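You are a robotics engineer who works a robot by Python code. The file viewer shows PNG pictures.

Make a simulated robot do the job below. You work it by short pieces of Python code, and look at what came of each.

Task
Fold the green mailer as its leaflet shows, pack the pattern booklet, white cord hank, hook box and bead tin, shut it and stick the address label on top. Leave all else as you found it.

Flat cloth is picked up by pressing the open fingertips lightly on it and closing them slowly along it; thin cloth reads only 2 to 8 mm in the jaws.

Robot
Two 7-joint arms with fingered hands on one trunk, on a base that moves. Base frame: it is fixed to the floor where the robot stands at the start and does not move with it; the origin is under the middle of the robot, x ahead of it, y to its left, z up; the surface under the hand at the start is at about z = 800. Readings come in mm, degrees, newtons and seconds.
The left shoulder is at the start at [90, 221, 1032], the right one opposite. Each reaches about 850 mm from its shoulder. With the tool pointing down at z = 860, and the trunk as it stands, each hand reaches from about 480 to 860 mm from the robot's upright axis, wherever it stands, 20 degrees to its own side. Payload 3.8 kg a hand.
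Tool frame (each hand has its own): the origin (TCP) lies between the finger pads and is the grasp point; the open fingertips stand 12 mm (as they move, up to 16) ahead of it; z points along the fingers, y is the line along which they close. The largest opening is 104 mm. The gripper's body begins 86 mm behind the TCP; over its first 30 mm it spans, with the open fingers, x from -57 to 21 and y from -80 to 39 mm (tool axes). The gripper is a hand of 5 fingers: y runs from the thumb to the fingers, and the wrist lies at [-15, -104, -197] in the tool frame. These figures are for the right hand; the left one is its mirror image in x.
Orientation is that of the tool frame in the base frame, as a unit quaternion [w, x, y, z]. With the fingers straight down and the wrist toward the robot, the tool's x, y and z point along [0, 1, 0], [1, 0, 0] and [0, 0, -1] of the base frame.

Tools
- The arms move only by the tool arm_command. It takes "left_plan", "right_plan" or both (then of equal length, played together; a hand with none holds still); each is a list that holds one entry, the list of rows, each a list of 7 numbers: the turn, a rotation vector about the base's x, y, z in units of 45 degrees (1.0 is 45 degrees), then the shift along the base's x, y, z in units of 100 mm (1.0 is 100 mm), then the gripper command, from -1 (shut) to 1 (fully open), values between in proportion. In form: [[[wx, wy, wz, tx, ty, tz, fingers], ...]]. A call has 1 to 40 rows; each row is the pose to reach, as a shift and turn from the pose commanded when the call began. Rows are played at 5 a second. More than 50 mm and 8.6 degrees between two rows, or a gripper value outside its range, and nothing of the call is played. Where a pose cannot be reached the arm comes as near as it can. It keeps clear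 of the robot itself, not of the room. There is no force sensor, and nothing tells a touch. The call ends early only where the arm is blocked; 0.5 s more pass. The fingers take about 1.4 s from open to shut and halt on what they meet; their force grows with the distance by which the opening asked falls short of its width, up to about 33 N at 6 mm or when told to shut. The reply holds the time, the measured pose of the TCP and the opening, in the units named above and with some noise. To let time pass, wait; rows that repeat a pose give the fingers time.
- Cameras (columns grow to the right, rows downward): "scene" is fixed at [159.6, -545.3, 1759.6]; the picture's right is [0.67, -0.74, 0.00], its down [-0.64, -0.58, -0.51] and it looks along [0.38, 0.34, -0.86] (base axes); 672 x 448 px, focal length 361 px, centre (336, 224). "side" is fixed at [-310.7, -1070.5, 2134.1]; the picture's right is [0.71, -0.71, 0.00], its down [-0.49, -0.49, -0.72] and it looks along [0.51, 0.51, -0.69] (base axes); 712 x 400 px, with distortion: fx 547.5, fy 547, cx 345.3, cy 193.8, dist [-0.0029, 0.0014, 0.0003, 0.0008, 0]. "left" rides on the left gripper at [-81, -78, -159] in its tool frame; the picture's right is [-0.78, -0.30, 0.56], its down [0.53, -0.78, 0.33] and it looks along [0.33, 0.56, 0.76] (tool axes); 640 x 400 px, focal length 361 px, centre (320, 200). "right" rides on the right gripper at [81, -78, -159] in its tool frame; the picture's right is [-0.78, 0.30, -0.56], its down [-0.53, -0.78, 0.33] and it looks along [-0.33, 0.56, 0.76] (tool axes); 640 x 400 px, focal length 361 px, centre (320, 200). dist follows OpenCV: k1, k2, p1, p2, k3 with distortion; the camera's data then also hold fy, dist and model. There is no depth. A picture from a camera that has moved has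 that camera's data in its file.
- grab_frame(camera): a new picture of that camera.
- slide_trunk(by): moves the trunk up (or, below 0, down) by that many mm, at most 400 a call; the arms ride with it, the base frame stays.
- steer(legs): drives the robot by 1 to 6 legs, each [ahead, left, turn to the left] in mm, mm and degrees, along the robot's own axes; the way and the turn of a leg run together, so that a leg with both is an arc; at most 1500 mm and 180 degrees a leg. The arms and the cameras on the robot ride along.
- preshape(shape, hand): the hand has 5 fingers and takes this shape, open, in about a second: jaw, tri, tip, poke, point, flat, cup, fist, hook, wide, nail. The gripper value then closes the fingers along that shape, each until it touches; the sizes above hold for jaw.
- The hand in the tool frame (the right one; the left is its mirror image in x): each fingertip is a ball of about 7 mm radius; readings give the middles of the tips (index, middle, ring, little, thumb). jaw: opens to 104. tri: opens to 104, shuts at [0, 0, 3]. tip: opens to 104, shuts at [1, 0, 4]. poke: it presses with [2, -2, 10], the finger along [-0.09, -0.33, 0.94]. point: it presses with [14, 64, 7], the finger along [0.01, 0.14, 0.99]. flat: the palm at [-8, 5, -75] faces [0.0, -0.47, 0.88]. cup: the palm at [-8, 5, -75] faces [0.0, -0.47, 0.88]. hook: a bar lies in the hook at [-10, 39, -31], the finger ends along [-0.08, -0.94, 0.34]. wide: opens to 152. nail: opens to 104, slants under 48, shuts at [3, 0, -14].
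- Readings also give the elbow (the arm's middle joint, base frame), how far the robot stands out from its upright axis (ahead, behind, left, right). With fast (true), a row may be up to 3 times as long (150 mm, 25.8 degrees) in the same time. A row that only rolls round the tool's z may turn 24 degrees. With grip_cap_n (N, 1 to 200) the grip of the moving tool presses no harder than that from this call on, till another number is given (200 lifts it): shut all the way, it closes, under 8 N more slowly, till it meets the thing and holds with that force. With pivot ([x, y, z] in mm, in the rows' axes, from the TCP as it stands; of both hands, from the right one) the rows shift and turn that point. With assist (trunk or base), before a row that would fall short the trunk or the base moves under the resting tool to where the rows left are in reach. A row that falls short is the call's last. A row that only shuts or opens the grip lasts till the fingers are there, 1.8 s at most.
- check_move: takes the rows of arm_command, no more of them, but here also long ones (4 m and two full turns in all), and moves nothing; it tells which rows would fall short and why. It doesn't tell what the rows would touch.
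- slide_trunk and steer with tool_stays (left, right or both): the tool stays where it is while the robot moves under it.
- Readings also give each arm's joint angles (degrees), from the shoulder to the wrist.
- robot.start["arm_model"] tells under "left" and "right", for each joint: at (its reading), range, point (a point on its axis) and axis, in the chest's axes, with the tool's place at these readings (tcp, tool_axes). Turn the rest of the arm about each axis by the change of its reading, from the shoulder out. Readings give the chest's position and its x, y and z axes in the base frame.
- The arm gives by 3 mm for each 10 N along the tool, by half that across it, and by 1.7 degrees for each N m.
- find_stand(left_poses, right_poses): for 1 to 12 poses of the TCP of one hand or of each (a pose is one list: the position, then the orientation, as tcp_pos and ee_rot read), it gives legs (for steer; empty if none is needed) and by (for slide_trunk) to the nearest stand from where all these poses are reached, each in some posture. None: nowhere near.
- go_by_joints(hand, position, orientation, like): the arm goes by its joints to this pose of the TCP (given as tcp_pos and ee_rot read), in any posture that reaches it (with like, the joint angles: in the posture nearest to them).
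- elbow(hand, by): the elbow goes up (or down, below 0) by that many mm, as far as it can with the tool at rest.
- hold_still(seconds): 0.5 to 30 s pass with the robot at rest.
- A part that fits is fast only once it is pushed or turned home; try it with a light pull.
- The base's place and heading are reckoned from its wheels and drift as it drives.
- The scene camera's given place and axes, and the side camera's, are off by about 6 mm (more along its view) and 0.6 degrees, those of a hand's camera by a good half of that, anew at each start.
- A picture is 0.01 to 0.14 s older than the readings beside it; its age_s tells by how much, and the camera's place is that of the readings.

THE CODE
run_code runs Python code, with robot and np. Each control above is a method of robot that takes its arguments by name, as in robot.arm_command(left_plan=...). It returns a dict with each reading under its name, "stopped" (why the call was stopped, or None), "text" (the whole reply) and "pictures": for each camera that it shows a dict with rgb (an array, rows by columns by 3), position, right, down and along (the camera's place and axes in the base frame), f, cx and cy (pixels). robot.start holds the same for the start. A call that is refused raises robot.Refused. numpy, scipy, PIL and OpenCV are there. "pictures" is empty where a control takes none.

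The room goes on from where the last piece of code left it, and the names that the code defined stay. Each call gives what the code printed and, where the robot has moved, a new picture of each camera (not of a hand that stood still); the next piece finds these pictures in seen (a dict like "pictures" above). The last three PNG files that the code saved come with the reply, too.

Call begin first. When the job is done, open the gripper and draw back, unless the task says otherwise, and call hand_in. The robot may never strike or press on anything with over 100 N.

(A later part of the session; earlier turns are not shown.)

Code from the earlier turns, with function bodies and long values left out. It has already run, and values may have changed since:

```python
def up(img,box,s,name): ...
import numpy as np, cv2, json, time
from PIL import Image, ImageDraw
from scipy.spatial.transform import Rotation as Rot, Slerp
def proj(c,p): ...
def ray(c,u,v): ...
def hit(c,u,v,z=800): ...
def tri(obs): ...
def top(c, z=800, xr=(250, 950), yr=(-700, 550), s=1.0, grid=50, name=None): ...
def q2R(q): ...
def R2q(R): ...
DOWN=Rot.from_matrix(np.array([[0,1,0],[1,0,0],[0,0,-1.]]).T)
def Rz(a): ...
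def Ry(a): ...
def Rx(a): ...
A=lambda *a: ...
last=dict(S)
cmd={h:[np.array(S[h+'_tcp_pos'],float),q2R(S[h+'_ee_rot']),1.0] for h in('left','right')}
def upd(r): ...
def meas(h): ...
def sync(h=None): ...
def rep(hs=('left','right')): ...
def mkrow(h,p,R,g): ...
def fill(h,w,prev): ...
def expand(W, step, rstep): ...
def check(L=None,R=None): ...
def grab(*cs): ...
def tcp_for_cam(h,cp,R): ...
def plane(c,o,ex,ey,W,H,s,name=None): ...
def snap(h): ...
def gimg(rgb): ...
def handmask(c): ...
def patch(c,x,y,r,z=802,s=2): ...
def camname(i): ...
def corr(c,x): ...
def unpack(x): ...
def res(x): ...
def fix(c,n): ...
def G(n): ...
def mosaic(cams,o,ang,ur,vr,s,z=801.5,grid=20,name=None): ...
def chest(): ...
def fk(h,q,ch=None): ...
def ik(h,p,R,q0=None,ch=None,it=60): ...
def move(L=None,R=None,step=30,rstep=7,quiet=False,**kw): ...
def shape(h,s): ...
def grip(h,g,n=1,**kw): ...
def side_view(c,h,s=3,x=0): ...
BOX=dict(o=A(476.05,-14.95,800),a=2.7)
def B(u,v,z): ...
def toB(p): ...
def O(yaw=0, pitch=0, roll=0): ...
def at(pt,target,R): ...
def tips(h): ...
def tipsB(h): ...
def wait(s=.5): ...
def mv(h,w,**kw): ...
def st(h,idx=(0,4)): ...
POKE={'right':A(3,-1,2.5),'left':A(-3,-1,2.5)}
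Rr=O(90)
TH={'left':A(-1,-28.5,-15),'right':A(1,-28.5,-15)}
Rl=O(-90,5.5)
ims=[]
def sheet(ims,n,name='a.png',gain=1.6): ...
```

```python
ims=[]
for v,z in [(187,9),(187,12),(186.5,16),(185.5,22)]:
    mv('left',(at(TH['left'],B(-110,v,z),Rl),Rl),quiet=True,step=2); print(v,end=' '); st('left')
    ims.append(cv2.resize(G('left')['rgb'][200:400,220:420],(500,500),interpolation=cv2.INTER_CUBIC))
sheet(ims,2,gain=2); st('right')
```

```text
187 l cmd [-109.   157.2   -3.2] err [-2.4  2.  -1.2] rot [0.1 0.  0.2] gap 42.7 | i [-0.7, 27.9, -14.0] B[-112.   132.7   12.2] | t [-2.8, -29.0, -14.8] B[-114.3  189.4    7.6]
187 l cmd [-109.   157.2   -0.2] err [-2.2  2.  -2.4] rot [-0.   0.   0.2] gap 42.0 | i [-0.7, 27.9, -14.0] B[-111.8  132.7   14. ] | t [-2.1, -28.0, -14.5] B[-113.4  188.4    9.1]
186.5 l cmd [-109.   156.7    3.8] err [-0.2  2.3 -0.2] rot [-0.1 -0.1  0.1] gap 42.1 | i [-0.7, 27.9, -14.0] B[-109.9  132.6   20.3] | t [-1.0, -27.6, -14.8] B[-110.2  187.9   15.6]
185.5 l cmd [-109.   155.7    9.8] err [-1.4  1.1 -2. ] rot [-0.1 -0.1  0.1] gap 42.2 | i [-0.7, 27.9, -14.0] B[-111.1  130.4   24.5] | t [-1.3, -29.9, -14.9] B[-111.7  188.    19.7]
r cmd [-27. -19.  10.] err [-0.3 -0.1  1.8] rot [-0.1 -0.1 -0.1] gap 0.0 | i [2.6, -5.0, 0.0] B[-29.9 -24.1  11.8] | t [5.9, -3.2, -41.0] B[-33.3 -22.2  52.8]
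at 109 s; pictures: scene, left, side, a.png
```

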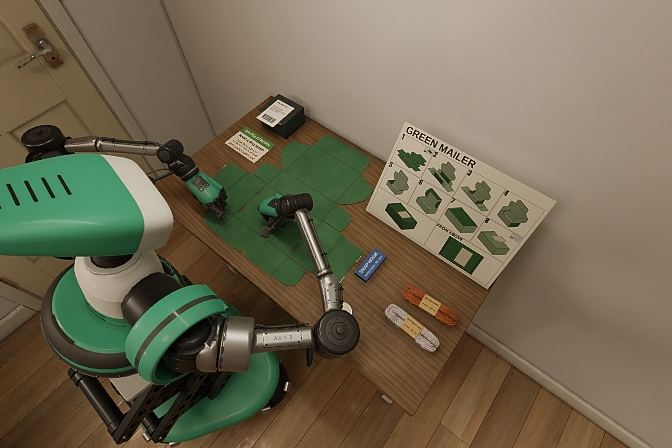

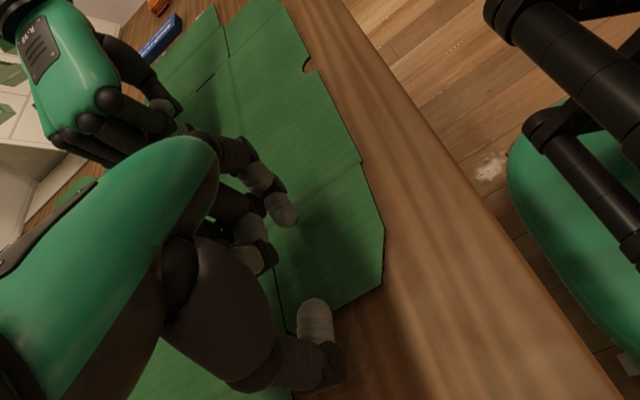

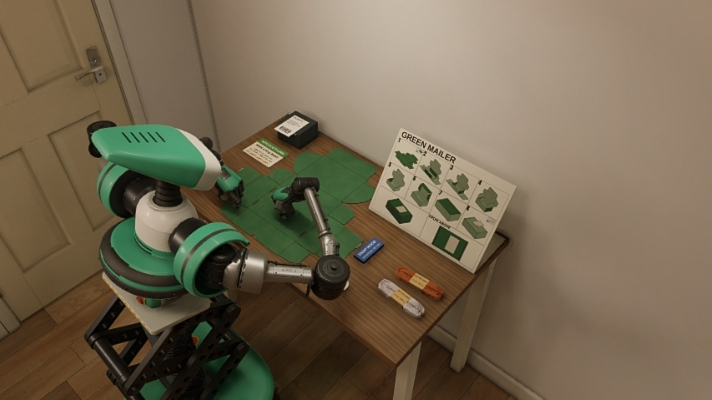

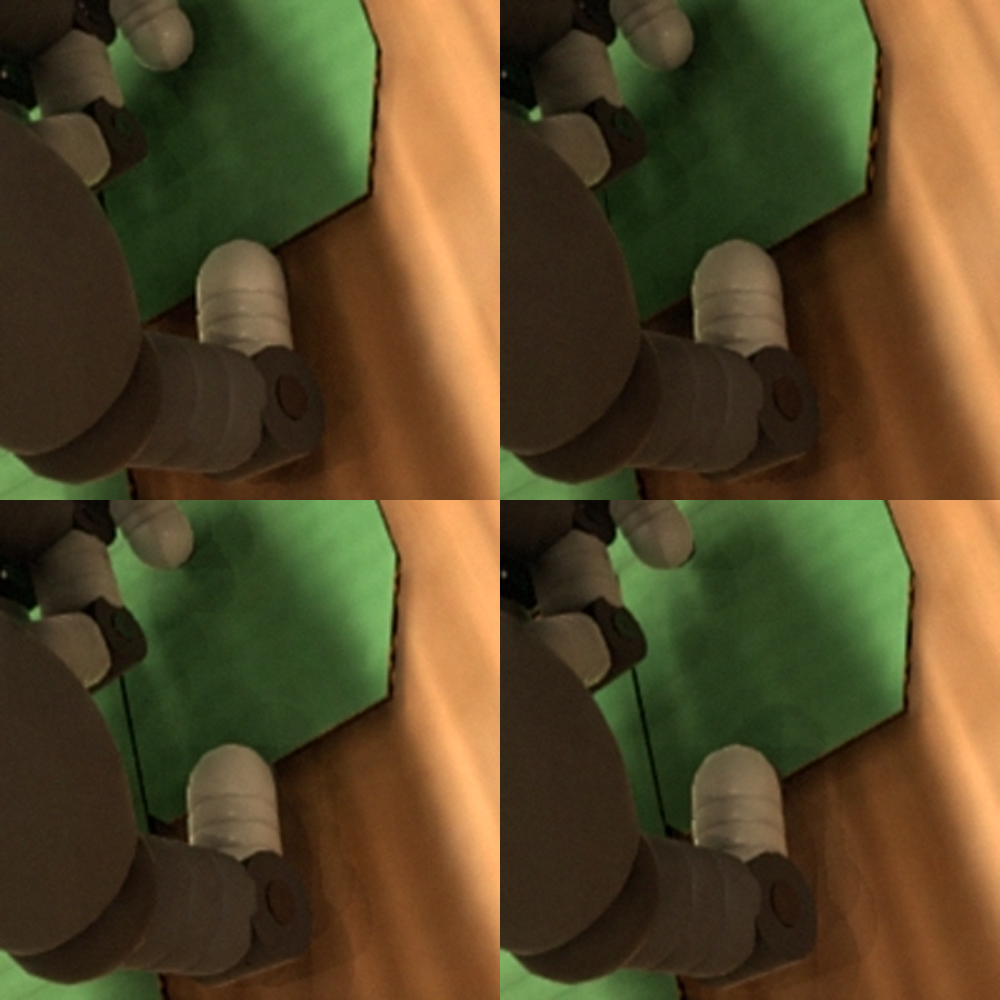

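```python
from scipy.optimize import minimize
# panels: name -> (parent, hinge point(u,v), outward dir(u,v), polygon)
PAN={}
PAN['floor']=(None,None,None,[(-76.5,-118.5),(76.5,-118.5),(76.5,118.5),(-76.5,118.5)])
PAN['F']=('floor',(-76.5,0),(-1,0),[(-76.5,-115.5),(-155.3,-115.5),(-155.3,-11),(-147,-8),(-144.3,0),(-147,8),(-155.3,11),(-155.3,115.5),(-76.5,115.5)])
PAN['K']=('floor',(76.5,0),(1,0),[(76.5,-115.5),(156,-115.5),(156,115.5),(76.5,115.5)])
PAN['lid']=('K',(156,0),(1,0),[(156,-107.5),(305.5,-107.5),(305.5,107.5),(156,107.5)])
PAN['tuck']=('lid',(305.5,0),(1,0),[(305.5,-102.5),(360,-102.5),(373.5,-96.5),(379,-83),(379,83),(373.5,96.5),(360,102.5),(305.5,102.5)])
for s,n in((1,'L'),(-1,'R')):
    for t,w in((-1,'F'),(1,'K')):
        PAN['e'+w+n]=(w,(0,s*115.5),(0,s),[(t*a,s*b) for a,b in[(79.5,115.5),(79.5,183.5),(83.5,187.5),(138,187.5),(150.5,162.5),(153.7,115.5)]])
    PAN['o'+n]=('floor',(0,s*118.5),(0,s),[(a,s*b) for a,b in[(-78.3,118.5),(-78.3,198),(78.3,198),(78.3,118.5)]])
    PAN['s'+n]=('o'+n,(0,s*198),(0,s),[(a,s*b) for a,b in[(-74,198),(-74,204.5),(74,204.5),(74,198)]])
    PAN['i'+n]=('s'+n,(0,s*204.5),(0,s),[(a,s*b) for a,b in[(-74,204.5),(-70.5,281),(70.5,281),(74,204.5)]])
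    PAN['d'+n]=('lid',(0,s*107.5),(0,s),[(a,s*b) for a,b in[(158.5,107.5),(160.5,120),(166,132),(175,143.5),(187,154.5),(202,165.5),(221,177),(274,177),(299,107.5)]])
ANG={k:0. for k in PAN if k!='floor'}
def frames(ang=None,box=None):
    ang={**ANG,**(ang or {})}; box=box or BOX
    R0=Rz(box['a']).as_matrix()@Rot.from_rotvec([box.get('rx',0),box.get('ry',0),0],degrees=True).as_matrix()
    T={'floor':(R0,box['o']+[0,0,1.0])}
    for k,(par,hp,od,_) in PAN.items():
        if par is None: continue
        ax=np.cross([*od,0],[0,0,1]); Rl_=Rot.from_rotvec(ax*np.radians(ang[k])).as_matrix(); h=np.array([*hp,0.])
        Rp,tp=T[par]; T[k]=(Rp@Rl_,tp+Rp@(h-Rl_@h))
    return T
def PP(k,u,v,w=0,ang=None,box=None):
    R,t=frames(ang,box)[k]; return t+R@A(u,v,w)
def polys(ang=None,box=None):
    T=frames(ang,box); return {k:np.c_[np.array(PAN[k][3],float),np.zeros(len(PAN[k][3]))]@T[k][0].T+T[k][1] for k in PAN}
def clipz(c,Pw,zmin=20):
    z=(Pw-c['position'])@c['along']
    if (z>zmin).all(): return Pw
    out=[]
    for i in range(len(Pw)):
        j=(i+1)%len(Pw)
        if z[i]>zmin: out.append(Pw[i])
        if (z[i]>zmin)!=(z[j]>zmin): out.append(Pw[i]+(Pw[j]-Pw[i])*(zmin-z[i])/(z[j]-z[i]))
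    return np.array(out)
def overlay(c,s=2,ang=None,box=None,crop=None,gain=1.4,only=None):
    im=cv2.resize(np.clip(c['rgb']*float(gain),0,255).astype(np.uint8),None,fx=s,fy=s,interpolation=cv2.INTER_CUBIC)
    for k,Pw in polys(ang,box).items():
        if only is not None and k not in only: continue
        Pw=clipz(c,Pw)
        if len(Pw)<3: continue
        cv2.polylines(im,[np.round((proj(c,Pw)*s-.5)*16).astype(np.int32)],True,(255,60,255),1,cv2.LINE_AA,4)
    if crop: im=im[int(crop[1]*s):int(crop[3]*s),int(crop[0]*s):int(crop[2]*s)]
    return im
def classes(c):
    f=cv2.GaussianBlur(c['rgb'].astype(np.float32),(0,0),.7); r,g,b=f[...,0],f[...,1],f[...,2]
    green=(g>r*1.08)&((g-b)>.33*g)&(g>14)
    wood=(r>g*1.12)&((r-b)>.42*r)&(r>35)
    return green,wood
def silh(c,PL):
    m=np.zeros(c['rgb'].shape[:2],np.uint8)
    m=np.zeros((m.shape[0]*2,m.shape[1]*2),np.uint8)
    for Pw in PL.values():
        Pw=clipz(c,Pw)
        if len(Pw)>2: cv2.fillPoly(m,[np.round((proj(c,Pw)*2-.5)*16).astype(np.int32)],255,cv2.LINE_8,4)
    return cv2.resize(m,None,fx=.5,fy=.5,interpolation=cv2.INTER_AREA)
def fit(cs,keys=(),pose=True,apply=True,scale=1):
    keys=list(keys); data=[]
    for c in cs:
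        g,w=classes(c); data.append((c,(w.astype(np.float32)-g.astype(np.float32))*(1 if 'hand' in c else 2)))
    def mk(x):
        box=dict(BOX)
        if pose: box['o']=BOX['o']+[x[0],x[1],0]; box['a']=BOX['a']+x[2]/3; x=x[3:]
        return {k:ANG[k]+x[i] for i,k in enumerate(keys)},box
    def cost(x):
        PL=polys(*mk(x)); return sum(float((silh(c,PL)*W).sum())/255 for c,W in data)
    n=len(keys)+3*pose; x=np.zeros(n); f=cost(x)
    for stp in [8*scale,4,2,1,.5]:
        for it in range(12):
            imp=False
            for i in range(n):
                for sg in(1,-1):
                    y=x.copy(); y[i]+=sg*stp; fy=cost(y)
                    if fy<f-1: x,f,imp=y,fy,True;break
            if not imp: break
    ang,box=mk(x)
    if apply: ANG.update(ang); BOX.update(box)
    print('fit o',box['o'].round(1),'a',round(box['a'],2),{k:round(v,1) for k,v in ang.items()})
def save(im,name='a.png'): Image.fromarray(im).save(name)
def look(keys=None,pose=True,cams=('left','right','scene','side'),ov=True):
    cs={n:G(n) for n in cams}
    if keys is not None: fit(list(cs.values()),keys,pose)
    only=None if ov else []
    hs=[overlay(cs[n],1.25,only=only) for n in('left','right') if n in cs]
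    sc=[overlay(cs['scene'],4,crop=(185,120,385,300),only=only),overlay(cs['side'],4,crop=(195,110,395,290),only=only)] if 'scene' in cs else []
    rows=[np.hstack(x) for x in(hs,sc) if x]; W=max(r.shape[1] for r in rows)
    save(np.vstack([np.pad(r,((0,0),(0,W-r.shape[1]),(0,0))) for r in rows]))
    return cs
t=time.time(); cs=look([]); print(time.time()-t)
```

```text
fit o [477. -19. 800.] a 3.87 {}
6.771548271179199
at 109 s; pictures: a.png
```

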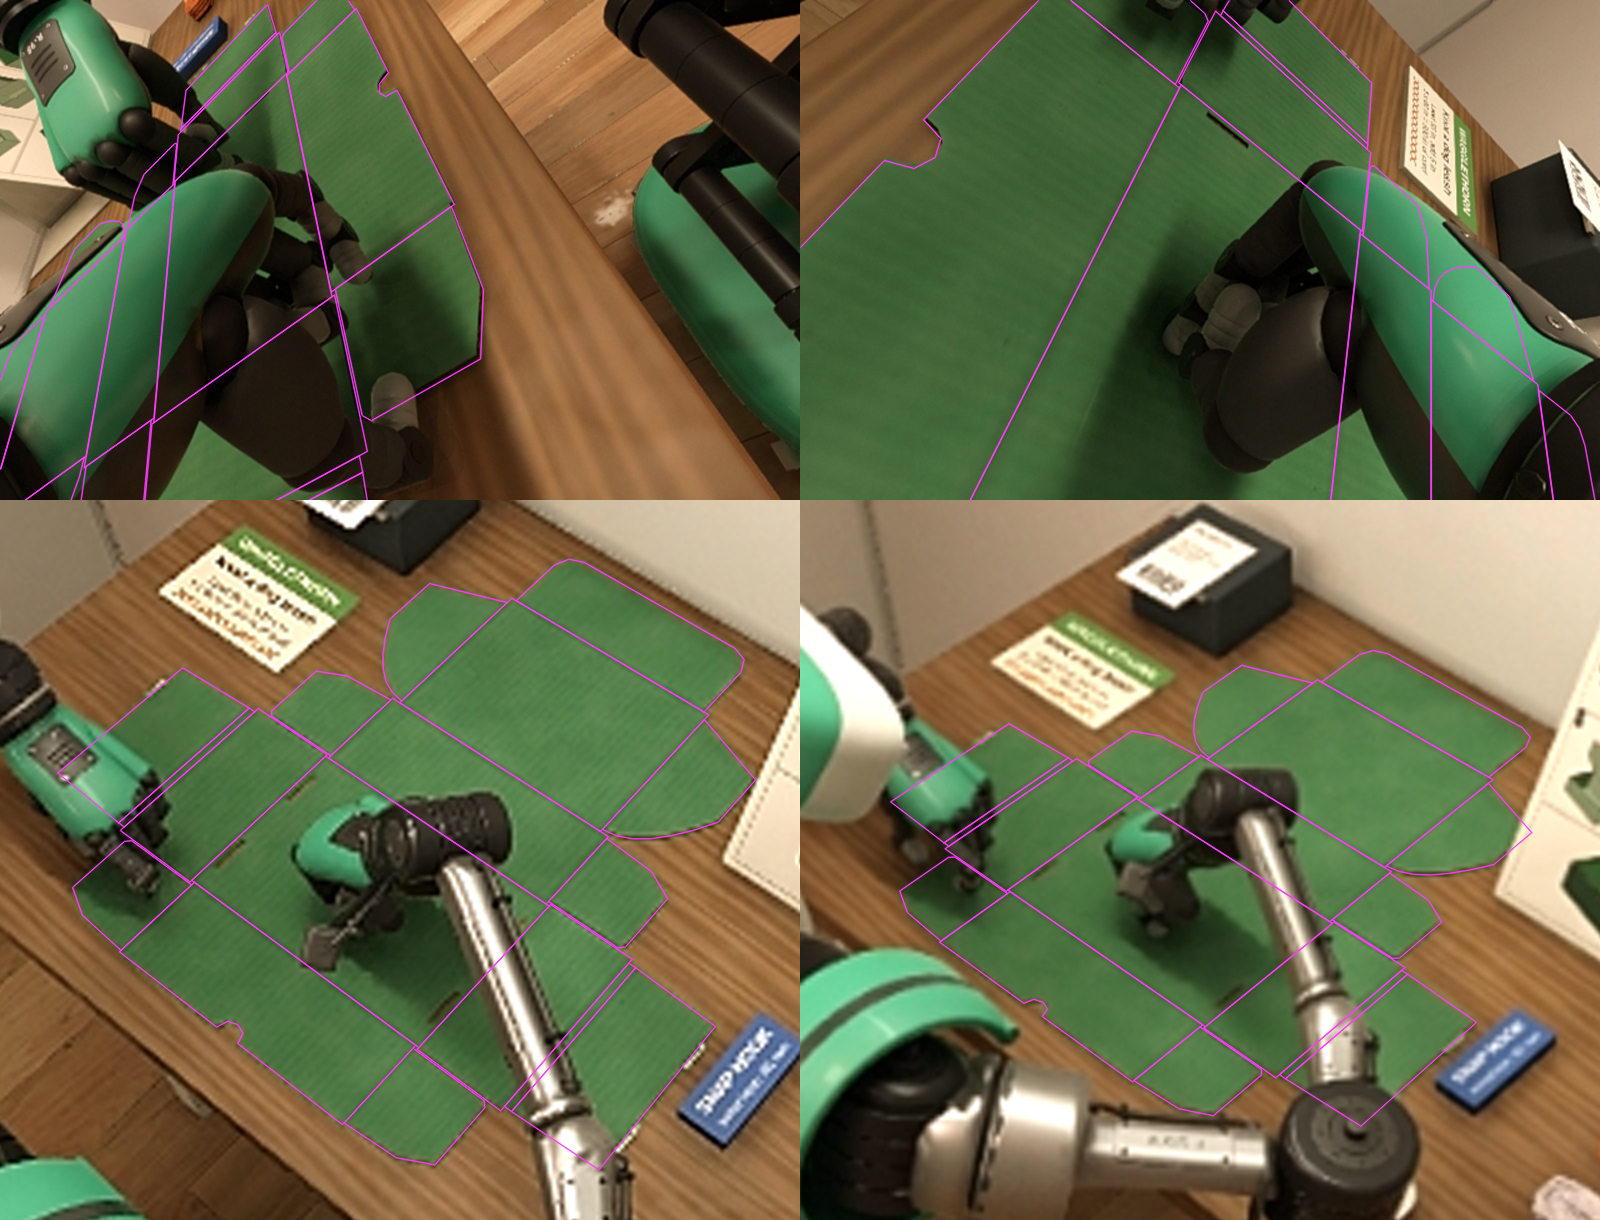

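```python
mv('left',(cmd['left'][0]+[0,15,20],),quiet=True)
mv('right',(cmd['right'][0]+[0,0,20],),quiet=True)
Rr=O(90,12)
tgt=B(-100,-20,7)
print(ik('right',at(POKE['right'],tgt,Rr),Rr)[:3])
check(R=(at(POKE['right'],tgt,Rr),Rr))
mv('right',[(at(POKE['right'],tgt+[0,0,20],Rr),Rr),(at(POKE['right'],tgt+[0,0,5],Rr),Rr)],quiet=True)
mv('right',(at(POKE['right'],tgt-[0,0,2],Rr),Rr),step=3,quiet=True); st('right',(0,))
Rl=O(-90,4)
mv('left',[(at(TH['left'],B(-102,200,20),Rl),Rl),(at(TH['left'],B(-102,200,7),Rl),Rl)],step=8,quiet=True); st('left')
ims=[]
for v in [194,190,187]:
    mv('left',(at(TH['left'],B(-102,v,7),Rl),Rl),quiet=True,step=2); print(v,end=' '); st('left'); st('right',(0,))
def crop(c,box,size=500): return cv2.resize(c['rgb'][box[1]:box[3],box[0]:box[2]],(size,int(size*(box[3]-box[1])/(box[2]-box[0]))),interpolation=cv2.INTER_CUBIC)
ims.append(crop(G('left'),(220,200,420,400)))
for a,r in [(3,71),(6,70.5),(10,70),(15,69.5),(20,69)]:
    Rl=O(-90,4-a*.3)
    # tip centre: radial r from the crease, 7 mm above the panel plane
    ca,sa=np.cos(np.radians(a)),np.sin(np.radians(a))
    mv('left',(at(TH['left'],B(-102,115.5+r*ca-0*sa,7+r*sa),Rl),Rl),quiet=True,step=2); print(a,end=' '); st('left'); st('right',(0,))
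    ims.append(crop(G('left'),(220,200,420,400)))
sheet(ims,3,gain=2)
```

```text
(array([ 72.69630419,  61.64504534, -65.15947576, 128.61043295,
       103.52059969, -54.38809145, -39.10172726]), np.float64(0.00728691355946945), np.float64(0.0019375290171657175))
every row is in reach
right fingertips at the last pose, as now bent (base frame): [[379.0, -48.0, 808.0], [392.0, -58.0, 855.0], [408.0, -61.0, 862.0], [420.0, -64.0, 868.0], [377.0, -56.0, 849.0]]
r cmd [-97.  -19.5   7.7] err [-0.9  1.7  5.3] rot [ 0.2 -0.  -0.2] gap 0.0 | i [1.6, -0.9, 2.3] B[-99.5 -18.3  10.6]
l cmd [-101.   170.5   -6. ] err [-2.4  0.7 -0.2] rot [-0.  -0.2  0.3] gap 42.2 | i [-0.7, 27.9, -14.0] B[-104.1  144.4    9.7] | t [-1.3, -29.9, -14.9] B[-104.9  202.1    6.6]
194 l cmd [-101.   164.5   -6. ] err [-1.6  0.8  0.6] rot [-0.  -0.1  0.3] gap 41.1 | i [-0.4, 27.5, -14.5] B[-102.9  138.9   11. ] | t [-1.3, -29.9, -14.9] B[-104.1  196.2    7.4]
r cmd [-97.  -19.5   7.7] err [0.8 0.4 5.8] rot [ 0.2 -0.1 -0.2] gap 0.0 | i [1.3, 1.0, 3.2] B[-97.4 -17.5  10.6]
190 l cmd [-101.   160.5   -6. ] err [-2.1  2.5  1.4] rot [ 0.2 -0.2  0.2] gap 41.5 | i [-1.9, 27.3, -14.7] B[-105.   136.8   11.9] | t [-1.2, -28.6, -14.7] B[-104.4  192.6    8.2]
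r cmd [-97.  -19.5   7.7] err [1.  0.9 5.4] rot [ 0.2 -0.1 -0.2] gap 0.0 | i [2.4, -1.3, 2.3] B[-98.4 -19.4  10.6]
187 l cmd [-101.   157.5   -6. ] err [-2.3  3.8  1.6] rot [ 0.3 -0.3  0.4] gap 43.6 | i [-0.5, 29.5, -14.4] B[-103.7  132.8   11.9] | t [-1.2, -28.6, -14.7] B[-104.8  190.8    8.4]
r cmd [-97.  -19.5   7.7] err [0.8 0.6 5.5] rot [ 0.1 -0.2 -0.2] gap 0.0 | i [2.5, -0.6, 3.1] B[-98.7 -18.8  10. ]
3 l cmd [-101.   157.1   -2.7] err [-0.8  4.  -1. ] rot [-0.2 -0.   0.4] gap 41.7 | i [-0.6, 27.8, -14.2] B[-102.2  134.2   12.1] | t [-1.1, -30.3, -14.9] B[-103.1  192.3    9.4]
r cmd [-97.  -19.5   7.7] err [0.8 0.3 5.7] rot [ 0.1 -0.2 -0.2] gap 0.0 | i [1.9, 0.2, 3.3] B[-98.1 -18.3  10.2]
6 l cmd [-101.   156.6    0.5] err [-1.4  5.  -2.2] rot [0.  0.3 0.1] gap 39.0 | i [-0.6, 27.8, -14.2] B[-102.8  134.3   13.5] | t [-0.5, -26.0, -15.7] B[-102.9  188.1   13. ]
r cmd [-97.  -19.5   7.7] err [1.2 0.7 5.9] rot [ 0.2 -0.1 -0.2] gap 0.0 | i [3.2, 1.7, 3.6] B[-99.  -16.4  10.4]
10 l cmd [-101.   155.7    4.7] err [-1.6  2.5 -3.1] rot [-0.2  0.1  0.1] gap 42.0 | i [-0.6, 27.8, -14.2] B[-103.1  130.6   16.4] | t [-2.4, -27.8, -14.7] B[-105.1  186.2   15.7]
r cmd [-97.  -19.5   7.7] err [-0.4  2.9  5.2] rot [ 0.4 -0.1 -0.2] gap 0.0 | i [1.3, -0.1, 2.8] B[-98.7 -16.1  10.1]
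15 l cmd [-101.   154.3    9.7] err [-1.7  1.4 -0.1] rot [-0.2 -0.1  0.3] gap 41.7 | i [-0.6, 27.8, -14.2] B[-103.2  127.7   23.6] | t [-2.4, -27.8, -14.7] B[-105.2  183.3   24.5]
r cmd [-97.  -19.5   7.7] err [-1.6  2.   3.5] rot [ 0.3  0.1 -0.2] gap 0.0 | i [4.7, -8.5, -0.2] B[-103.3  -25.9    9.6]
20 l cmd [-101.   152.4   14.6] err [-2.   2.2 -0.9] rot [ 0.1 -0.3  0.3] gap 41.7 | i [-0.6, 27.8, -14.2] B[-103.5  126.3   26.9] | t [-2.4, -27.8, -14.7] B[-105.6  181.8   29.4]
r cmd [-97.  -19.5   7.7] err [-1.2  1.4  3.9] rot [ 0.1  0.1 -0.2] gap 0.0 | i [3.2, -7.4, -1.0] B[-101.4  -25.6   11. ]
at 122 s; pictures: scene, right, left, side, a.png
```

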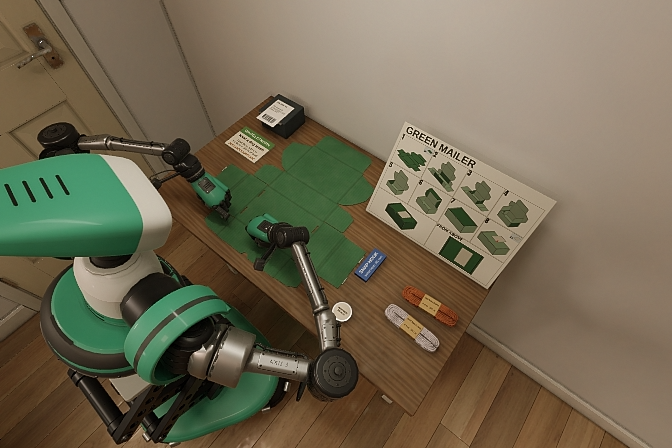

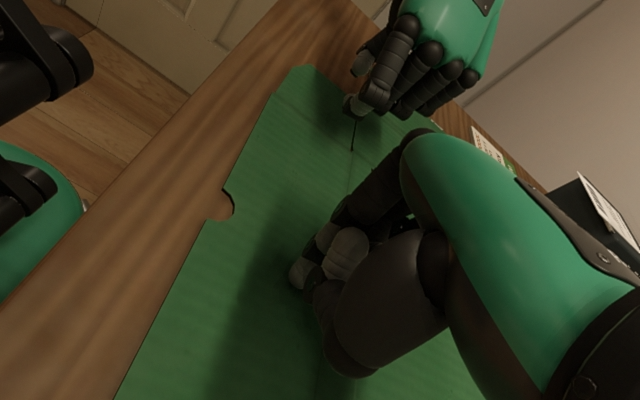

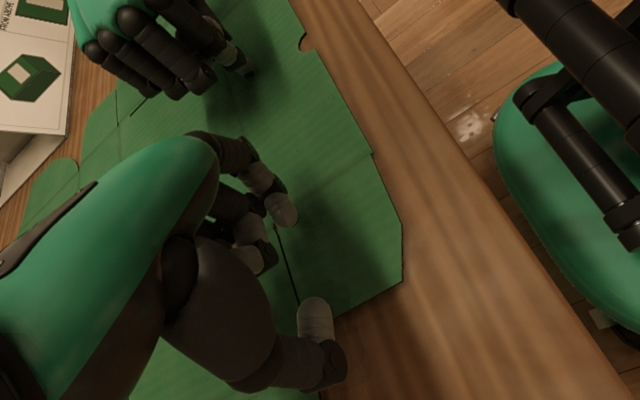

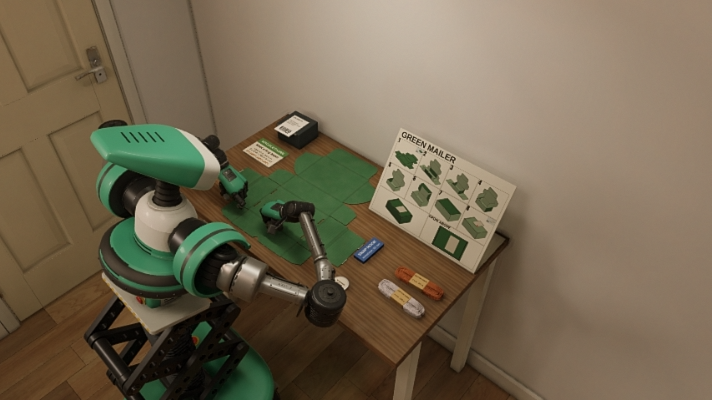

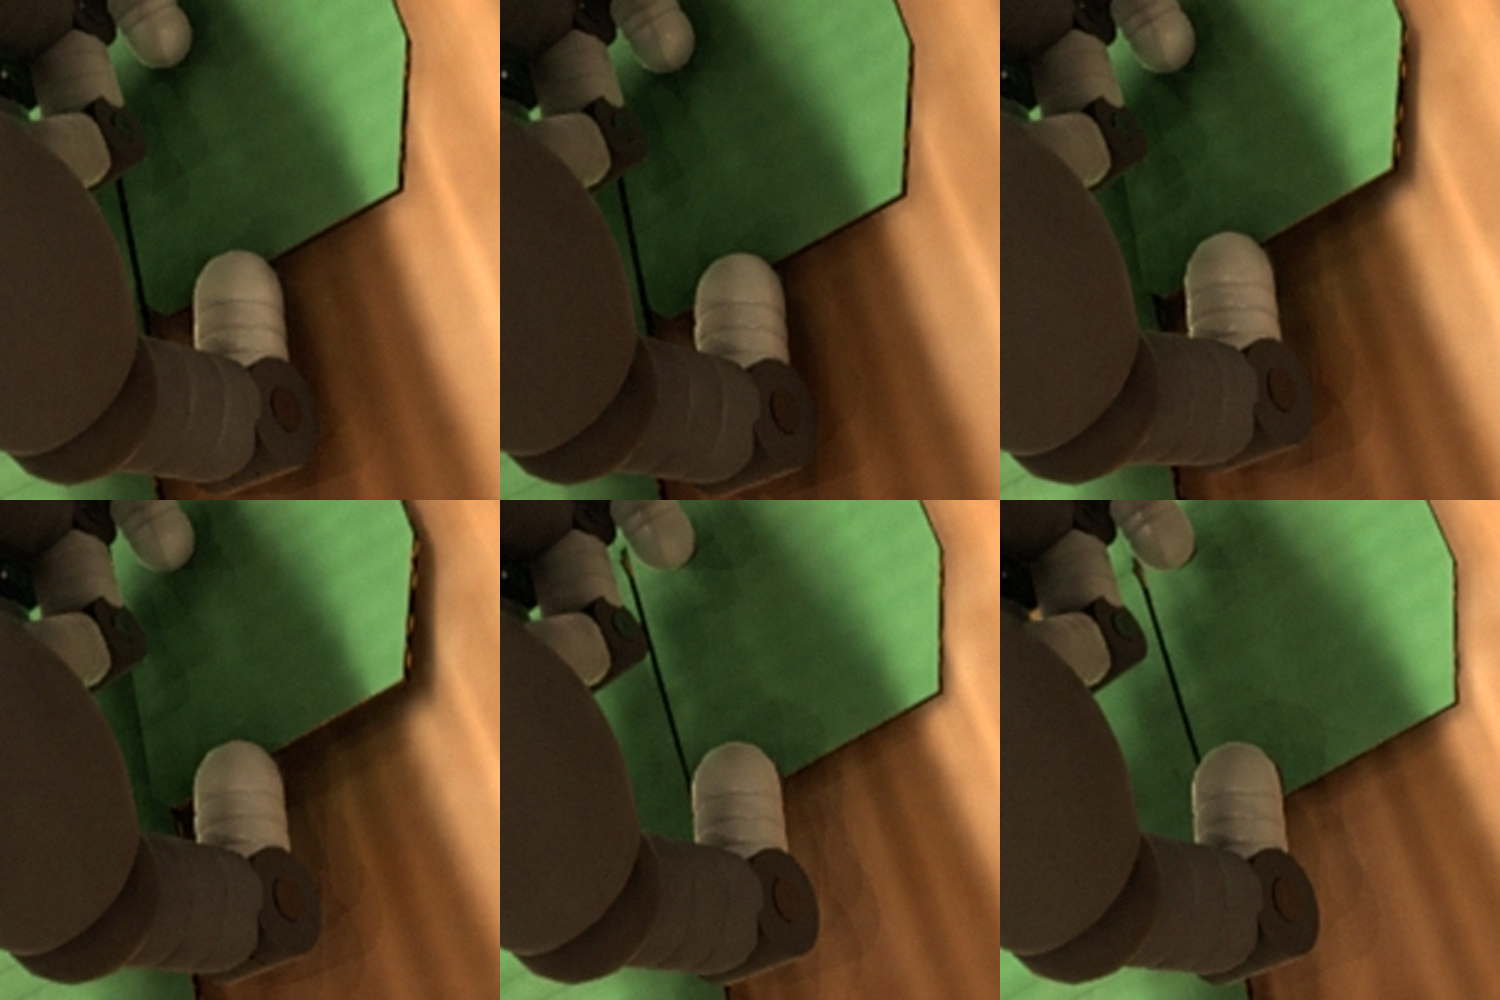

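```python
mv('left',(cmd['left'][0]+[0,20,15],),quiet=True)
mv('right',(cmd['right'][0]+[0,0,35],),quiet=True)
shape('right','jaw'); grip('right',.7,2)
cs=look([],cams=('left','right','scene'))
st('right',(0,1,2,3,4))
Rr=O(90,0)
mv('right',(B(-75,-30,20),Rr),quiet=True)
for z in [14,12,10,8,6]:
    mv('right',(B(-75,-30,z),Rr),quiet=True,step=2); st('right',(0,1,2,4))
```

```text
fit o [477.6 -26.4 800. ] a 4.37 {}
Traceback (most recent call last):
  File "code21", line 5, in <module>
    cs=look([],cams=('left','right','scene'))
  File "code19", line 89, in look
    sc=[overlay(cs['scene'],4,crop=(185,120,385,300),only=only),overlay(cs['side'],4,crop=(195,110,395,290),only=only)] if 'scene' in cs else []
                                                                        ~~^^^^^^^^
KeyError: 'side'
at 127 s; pictures: scene, right, left, side
```

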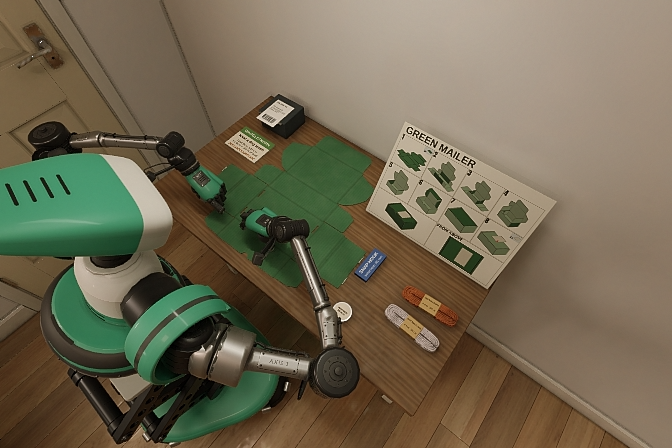

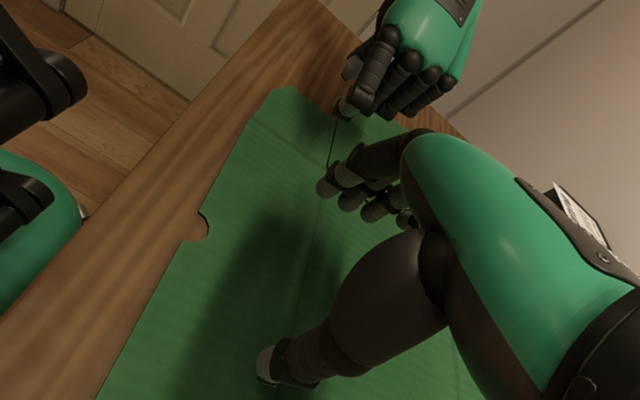

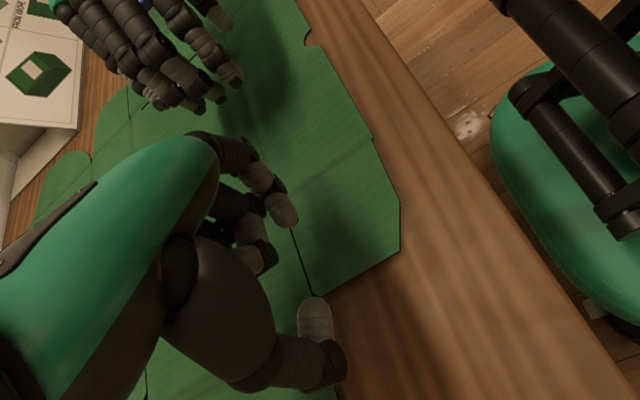

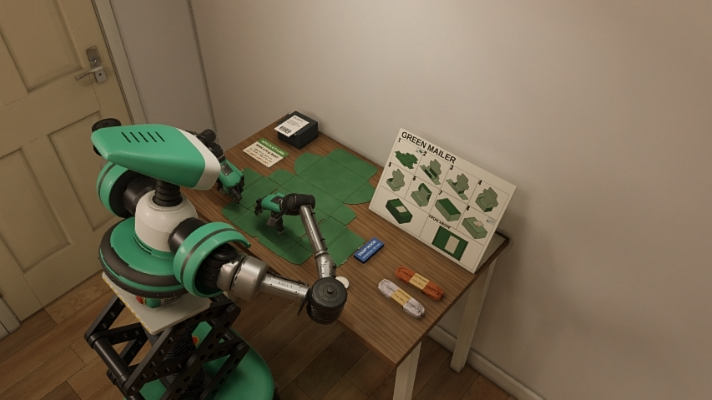

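```python
def look(keys=None,pose=True,cams=('left','right','scene','side'),ov=True,fitc=None):
    cs={n:G(n) for n in ('left','right','scene','side')}
    if keys is not None: fit([cs[n] for n in cams],keys,pose)
    only=None if ov else []
    hs=[overlay(cs[n],1.25,only=only) for n in('left','right')]
    sc=[overlay(cs['scene'],4,crop=(185,110,385,300),only=only),overlay(cs['side'],4,crop=(195,100,395,290),only=only)]
    save(np.vstack([np.hstack(hs),np.hstack(sc)]))
    return cs
mv('left',(cmd['left'][0]+[0,20,15],),quiet=True)
Rr=O(90,0)
mv('right',(B(-75,-30,20),Rr),quiet=True)
for z in [14,12,10,8,6]:
    mv('right',(B(-75,-30,z),Rr),quiet=True,step=2); st('right',(0,1,2,4))
mv('right',(B(-75,-13,6),Rr),quiet=True,step=3); st('right',(0,1,2,4))
cs=look([])
```

```text
r cmd [-75. -30.  14.] err [0.4 0.7 1.2] rot [ 0.1 -0.1 -0.2] gap 86.8 | i [6.1, 51.2, 3.8] B[-80.5  22.   11.5] | m [-11.0, 52.5, 3.4] B[-63.4  23.2  11.9] | r [-26.8, 52.1, 0.5] B[-47.6  22.7  14.9] | t [1.0, -52.6, 3.3] B[-75.8 -81.8  11.8]
r cmd [-75. -30.  12.] err [0.4 0.4 2.4] rot [ 0.4 -0.3 -0.2] gap 86.6 | i [6.1, 51.2, 3.8] B[-80.5  21.7  10.9] | m [-11.1, 51.7, 3.4] B[-63.3  22.1  11.4] | r [-26.8, 52.1, 0.5] B[-47.6  22.4  14.4] | t [1.0, -52.6, 3.3] B[-75.8 -82.1  10.8]
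r cmd [-75. -30.  10.] err [0.7 0.7 4.4] rot [ 0.6 -0.3 -0.2] gap 86.6 | i [6.1, 51.2, 3.8] B[-80.2  22.   11.1] | m [-11.0, 51.1, 4.2] B[-63.1  21.8  10.8] | r [-26.8, 52.1, 0.5] B[-47.3  22.7  14.6] | t [1.0, -52.6, 3.3] B[-75.5 -81.8  10.6]
r cmd [-75. -30.   8.] err [1.6 0.8 6.2] rot [ 0.8 -0.4 -0.2] gap 86.6 | i [6.1, 51.2, 3.8] B[-79.2  22.   11.1] | m [-11.0, 51.1, 4.2] B[-62.1  21.9  10.8] | r [-26.8, 52.1, 0.5] B[-46.4  22.7  14.6] | t [0.5, -51.8, 2.9] B[-74.1 -81.   10.6]
r cmd [-75. -30.   6.] err [1.4 1.2 8.1] rot [ 0.9 -0.5 -0.4] gap 87.9 | i [6.1, 51.2, 3.8] B[-79.3  22.5  11. ] | m [-11.0, 51.1, 4.2] B[-62.2  22.3  10.8] | r [-26.8, 52.1, 0.5] B[-46.4  23.1  14.7] | t [0.3, -52.9, 3.3] B[-74.1 -81.7  10. ]
r cmd [-75. -13.   6.] err [ 1.1 -0.4  7.3] rot [ 1.1 -0.8 -0.4] gap 86.4 | i [6.1, 51.2, 3.8] B[-79.6  37.9  10.3] | m [-11.3, 53.0, 4.3] B[-62.2  39.6  10.1] | r [-26.8, 52.1, 0.5] B[-46.8  38.6  14.1] | t [0.3, -53.6, 1.3] B[-74.5 -66.9  11.1]
fit o [477.6 -23.  800. ] a 4.2 {}
at 133 s; pictures: scene, right, left, side, a.png
```

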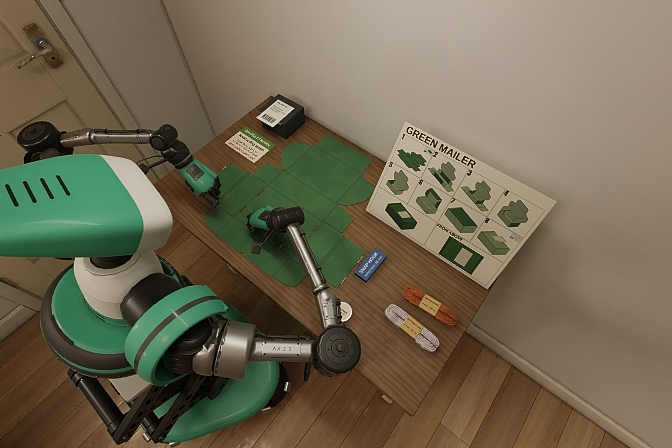

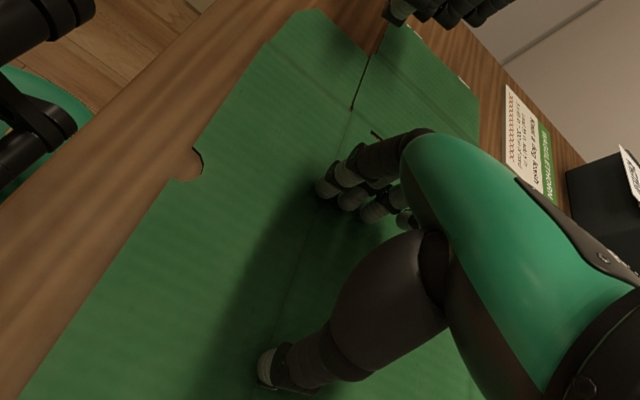

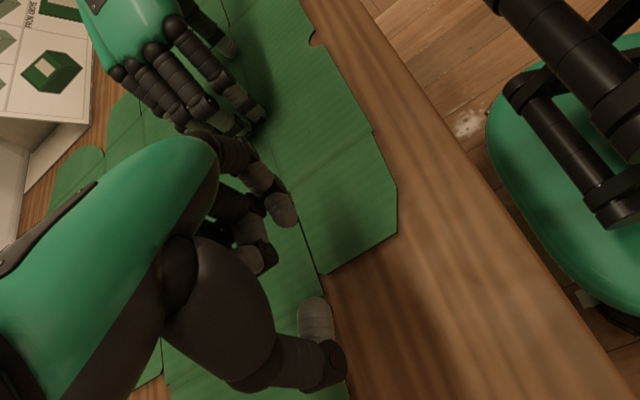

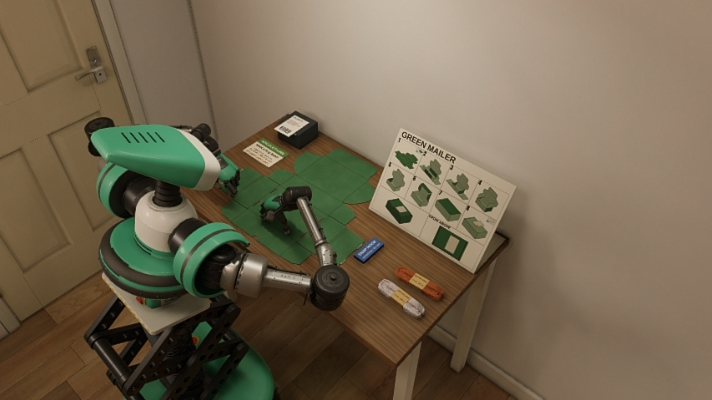

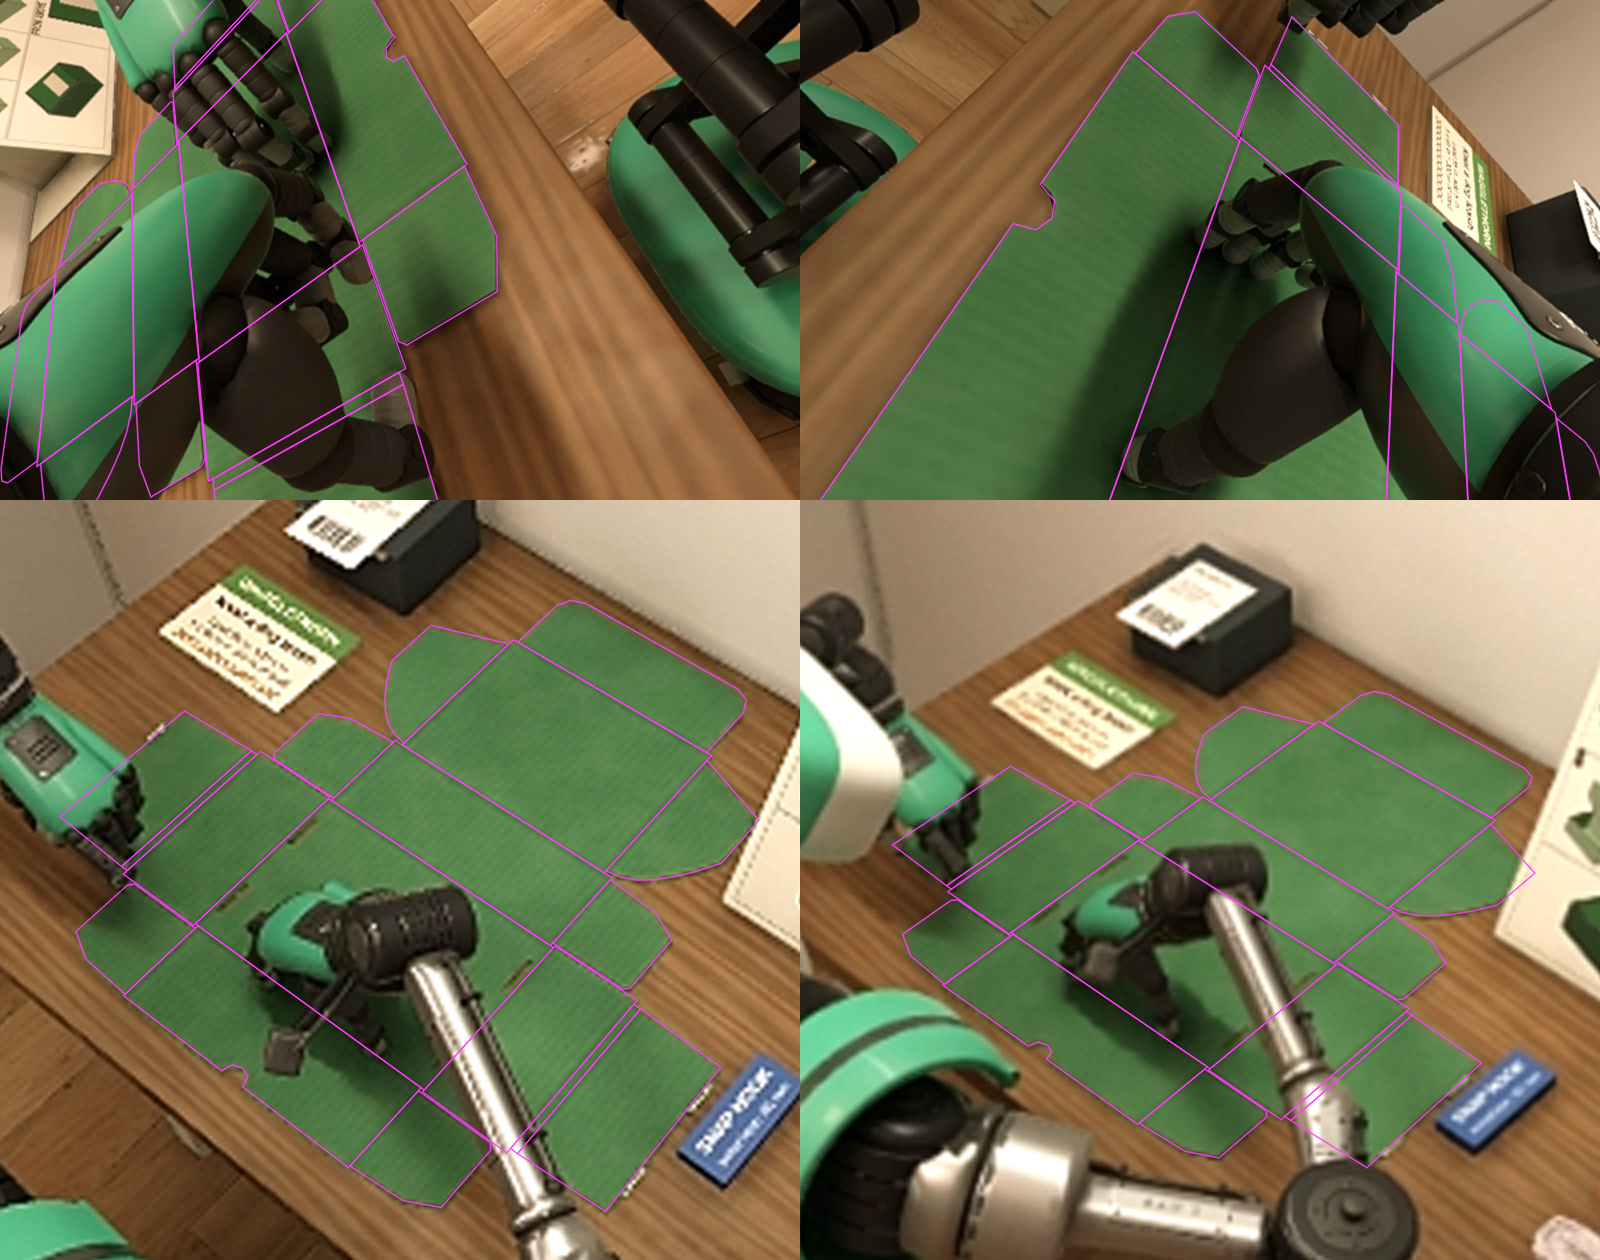

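```python
mv('right',(cmd['right'][0]+[0,0,3.5],),quiet=True); st('right',(0,4))
Rl=O(-90,5)
mv('left',[(at(TH['left'],B(-105,200,20),Rl),Rl),(at(TH['left'],B(-105,200,7),Rl),Rl)],step=10,quiet=True); st('left')
mv('left',(at(TH['left'],B(-105,193,7),Rl),Rl),quiet=True,step=3); st('left')
ims=[crop(G('left'),(220,200,420,400))]
grip('left',-1,1,grip_cap_n=6); wait(1); st('left'); ims.append(crop(G('left'),(220,200,420,400)))
for a,r in [(5,76),(10,75),(18,74),(26,74)]:
    ca,sa=np.cos(np.radians(a)),np.sin(np.radians(a))
    mv('left',(at(TH['left'],B(-105,115.5+r*ca,7+r*sa),Rl),Rl),quiet=True,step=3); print(a,end=' '); st('left')
    ims.append(crop(G('left'),(220,200,420,400)))
sheet(ims,3,gain=2)
```

```text
r cmd [-75.2 -16.7   9.5] err [0.8 0.4 3.9] rot [ 0.7 -0.4 -0.2] gap 90.1 | i [6.1, 51.2, 3.8] B[-80.5  34.9  10.1] | t [0.5, -52.2, 3.8] B[-75.  -68.5   9. ]
l cmd [-104.   170.3   -5.5] err [-1.5  2.1  0.7] rot [ 0.1 -0.   0. ] gap 41.7 | i [-0.6, 27.8, -14.2] B[-106.1  146.    11.7] | t [-2.4, -27.8, -14.7] B[-107.9  201.4    7.5]
l cmd [-104.   163.3   -5.5] err [-1.2  1.9  1.5] rot [0.3 0.1 0. ] gap 42.0 | i [-0.6, 27.8, -14.2] B[-105.8  138.7   12.4] | t [-0.2, -30.7, -15.1] B[-105.4  197.     8.5]
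l cmd [-104.   163.3   -5.5] err [-1.2  1.3  0.6] rot [ 0.1 -0.   0. ] gap 20.1 | i [-4.0, 4.9, -13.6] B[-109.2  160.9    9.1] | t [-1.0, -28.2, -14.7] B[-106.2  194.     7.3]
5 l cmd [-104.   161.5    1.2] err [-0.4  2.8 -1.7] rot [-0.1  0.1  0. ] gap 2.4 | i [-6.8, -1.7, -16.5] B[-111.2  167.5   15.8] | t [-2.3, -18.2, -16.0] B[-106.7  183.9   13.8]
10 l cmd [-104.   159.7    7.6] err [-1.9  1.2 -1. ] rot [-0.1  0.1  0. ] gap 0.1 | i [-5.1, 0.0, -15.8] B[-110.9  162.2   22.3] | t [-3.6, -13.3, -16.8] B[-109.4  175.6   22.2]
18 l cmd [-104.   156.2   17.4] err [-1.7  1.7 -2. ] rot [-0.1  0.1  0. ] gap 0.1 | i [-5.1, 0.0, -15.8] B[-110.7  159.3   31.1] | t [-3.6, -13.3, -16.8] B[-109.3  172.6   31. ]
26 l cmd [-104.   152.3   27. ] err [-1.5  1.8 -0.3] rot [-0.1  0.1  0. ] gap 0.1 | i [-5.1, 0.0, -15.8] B[-110.6  155.5   42.4] | t [-3.6, -13.3, -16.8] B[-109.1  168.8   42.3]
at 143 s; pictures: scene, left, side, a.png
```

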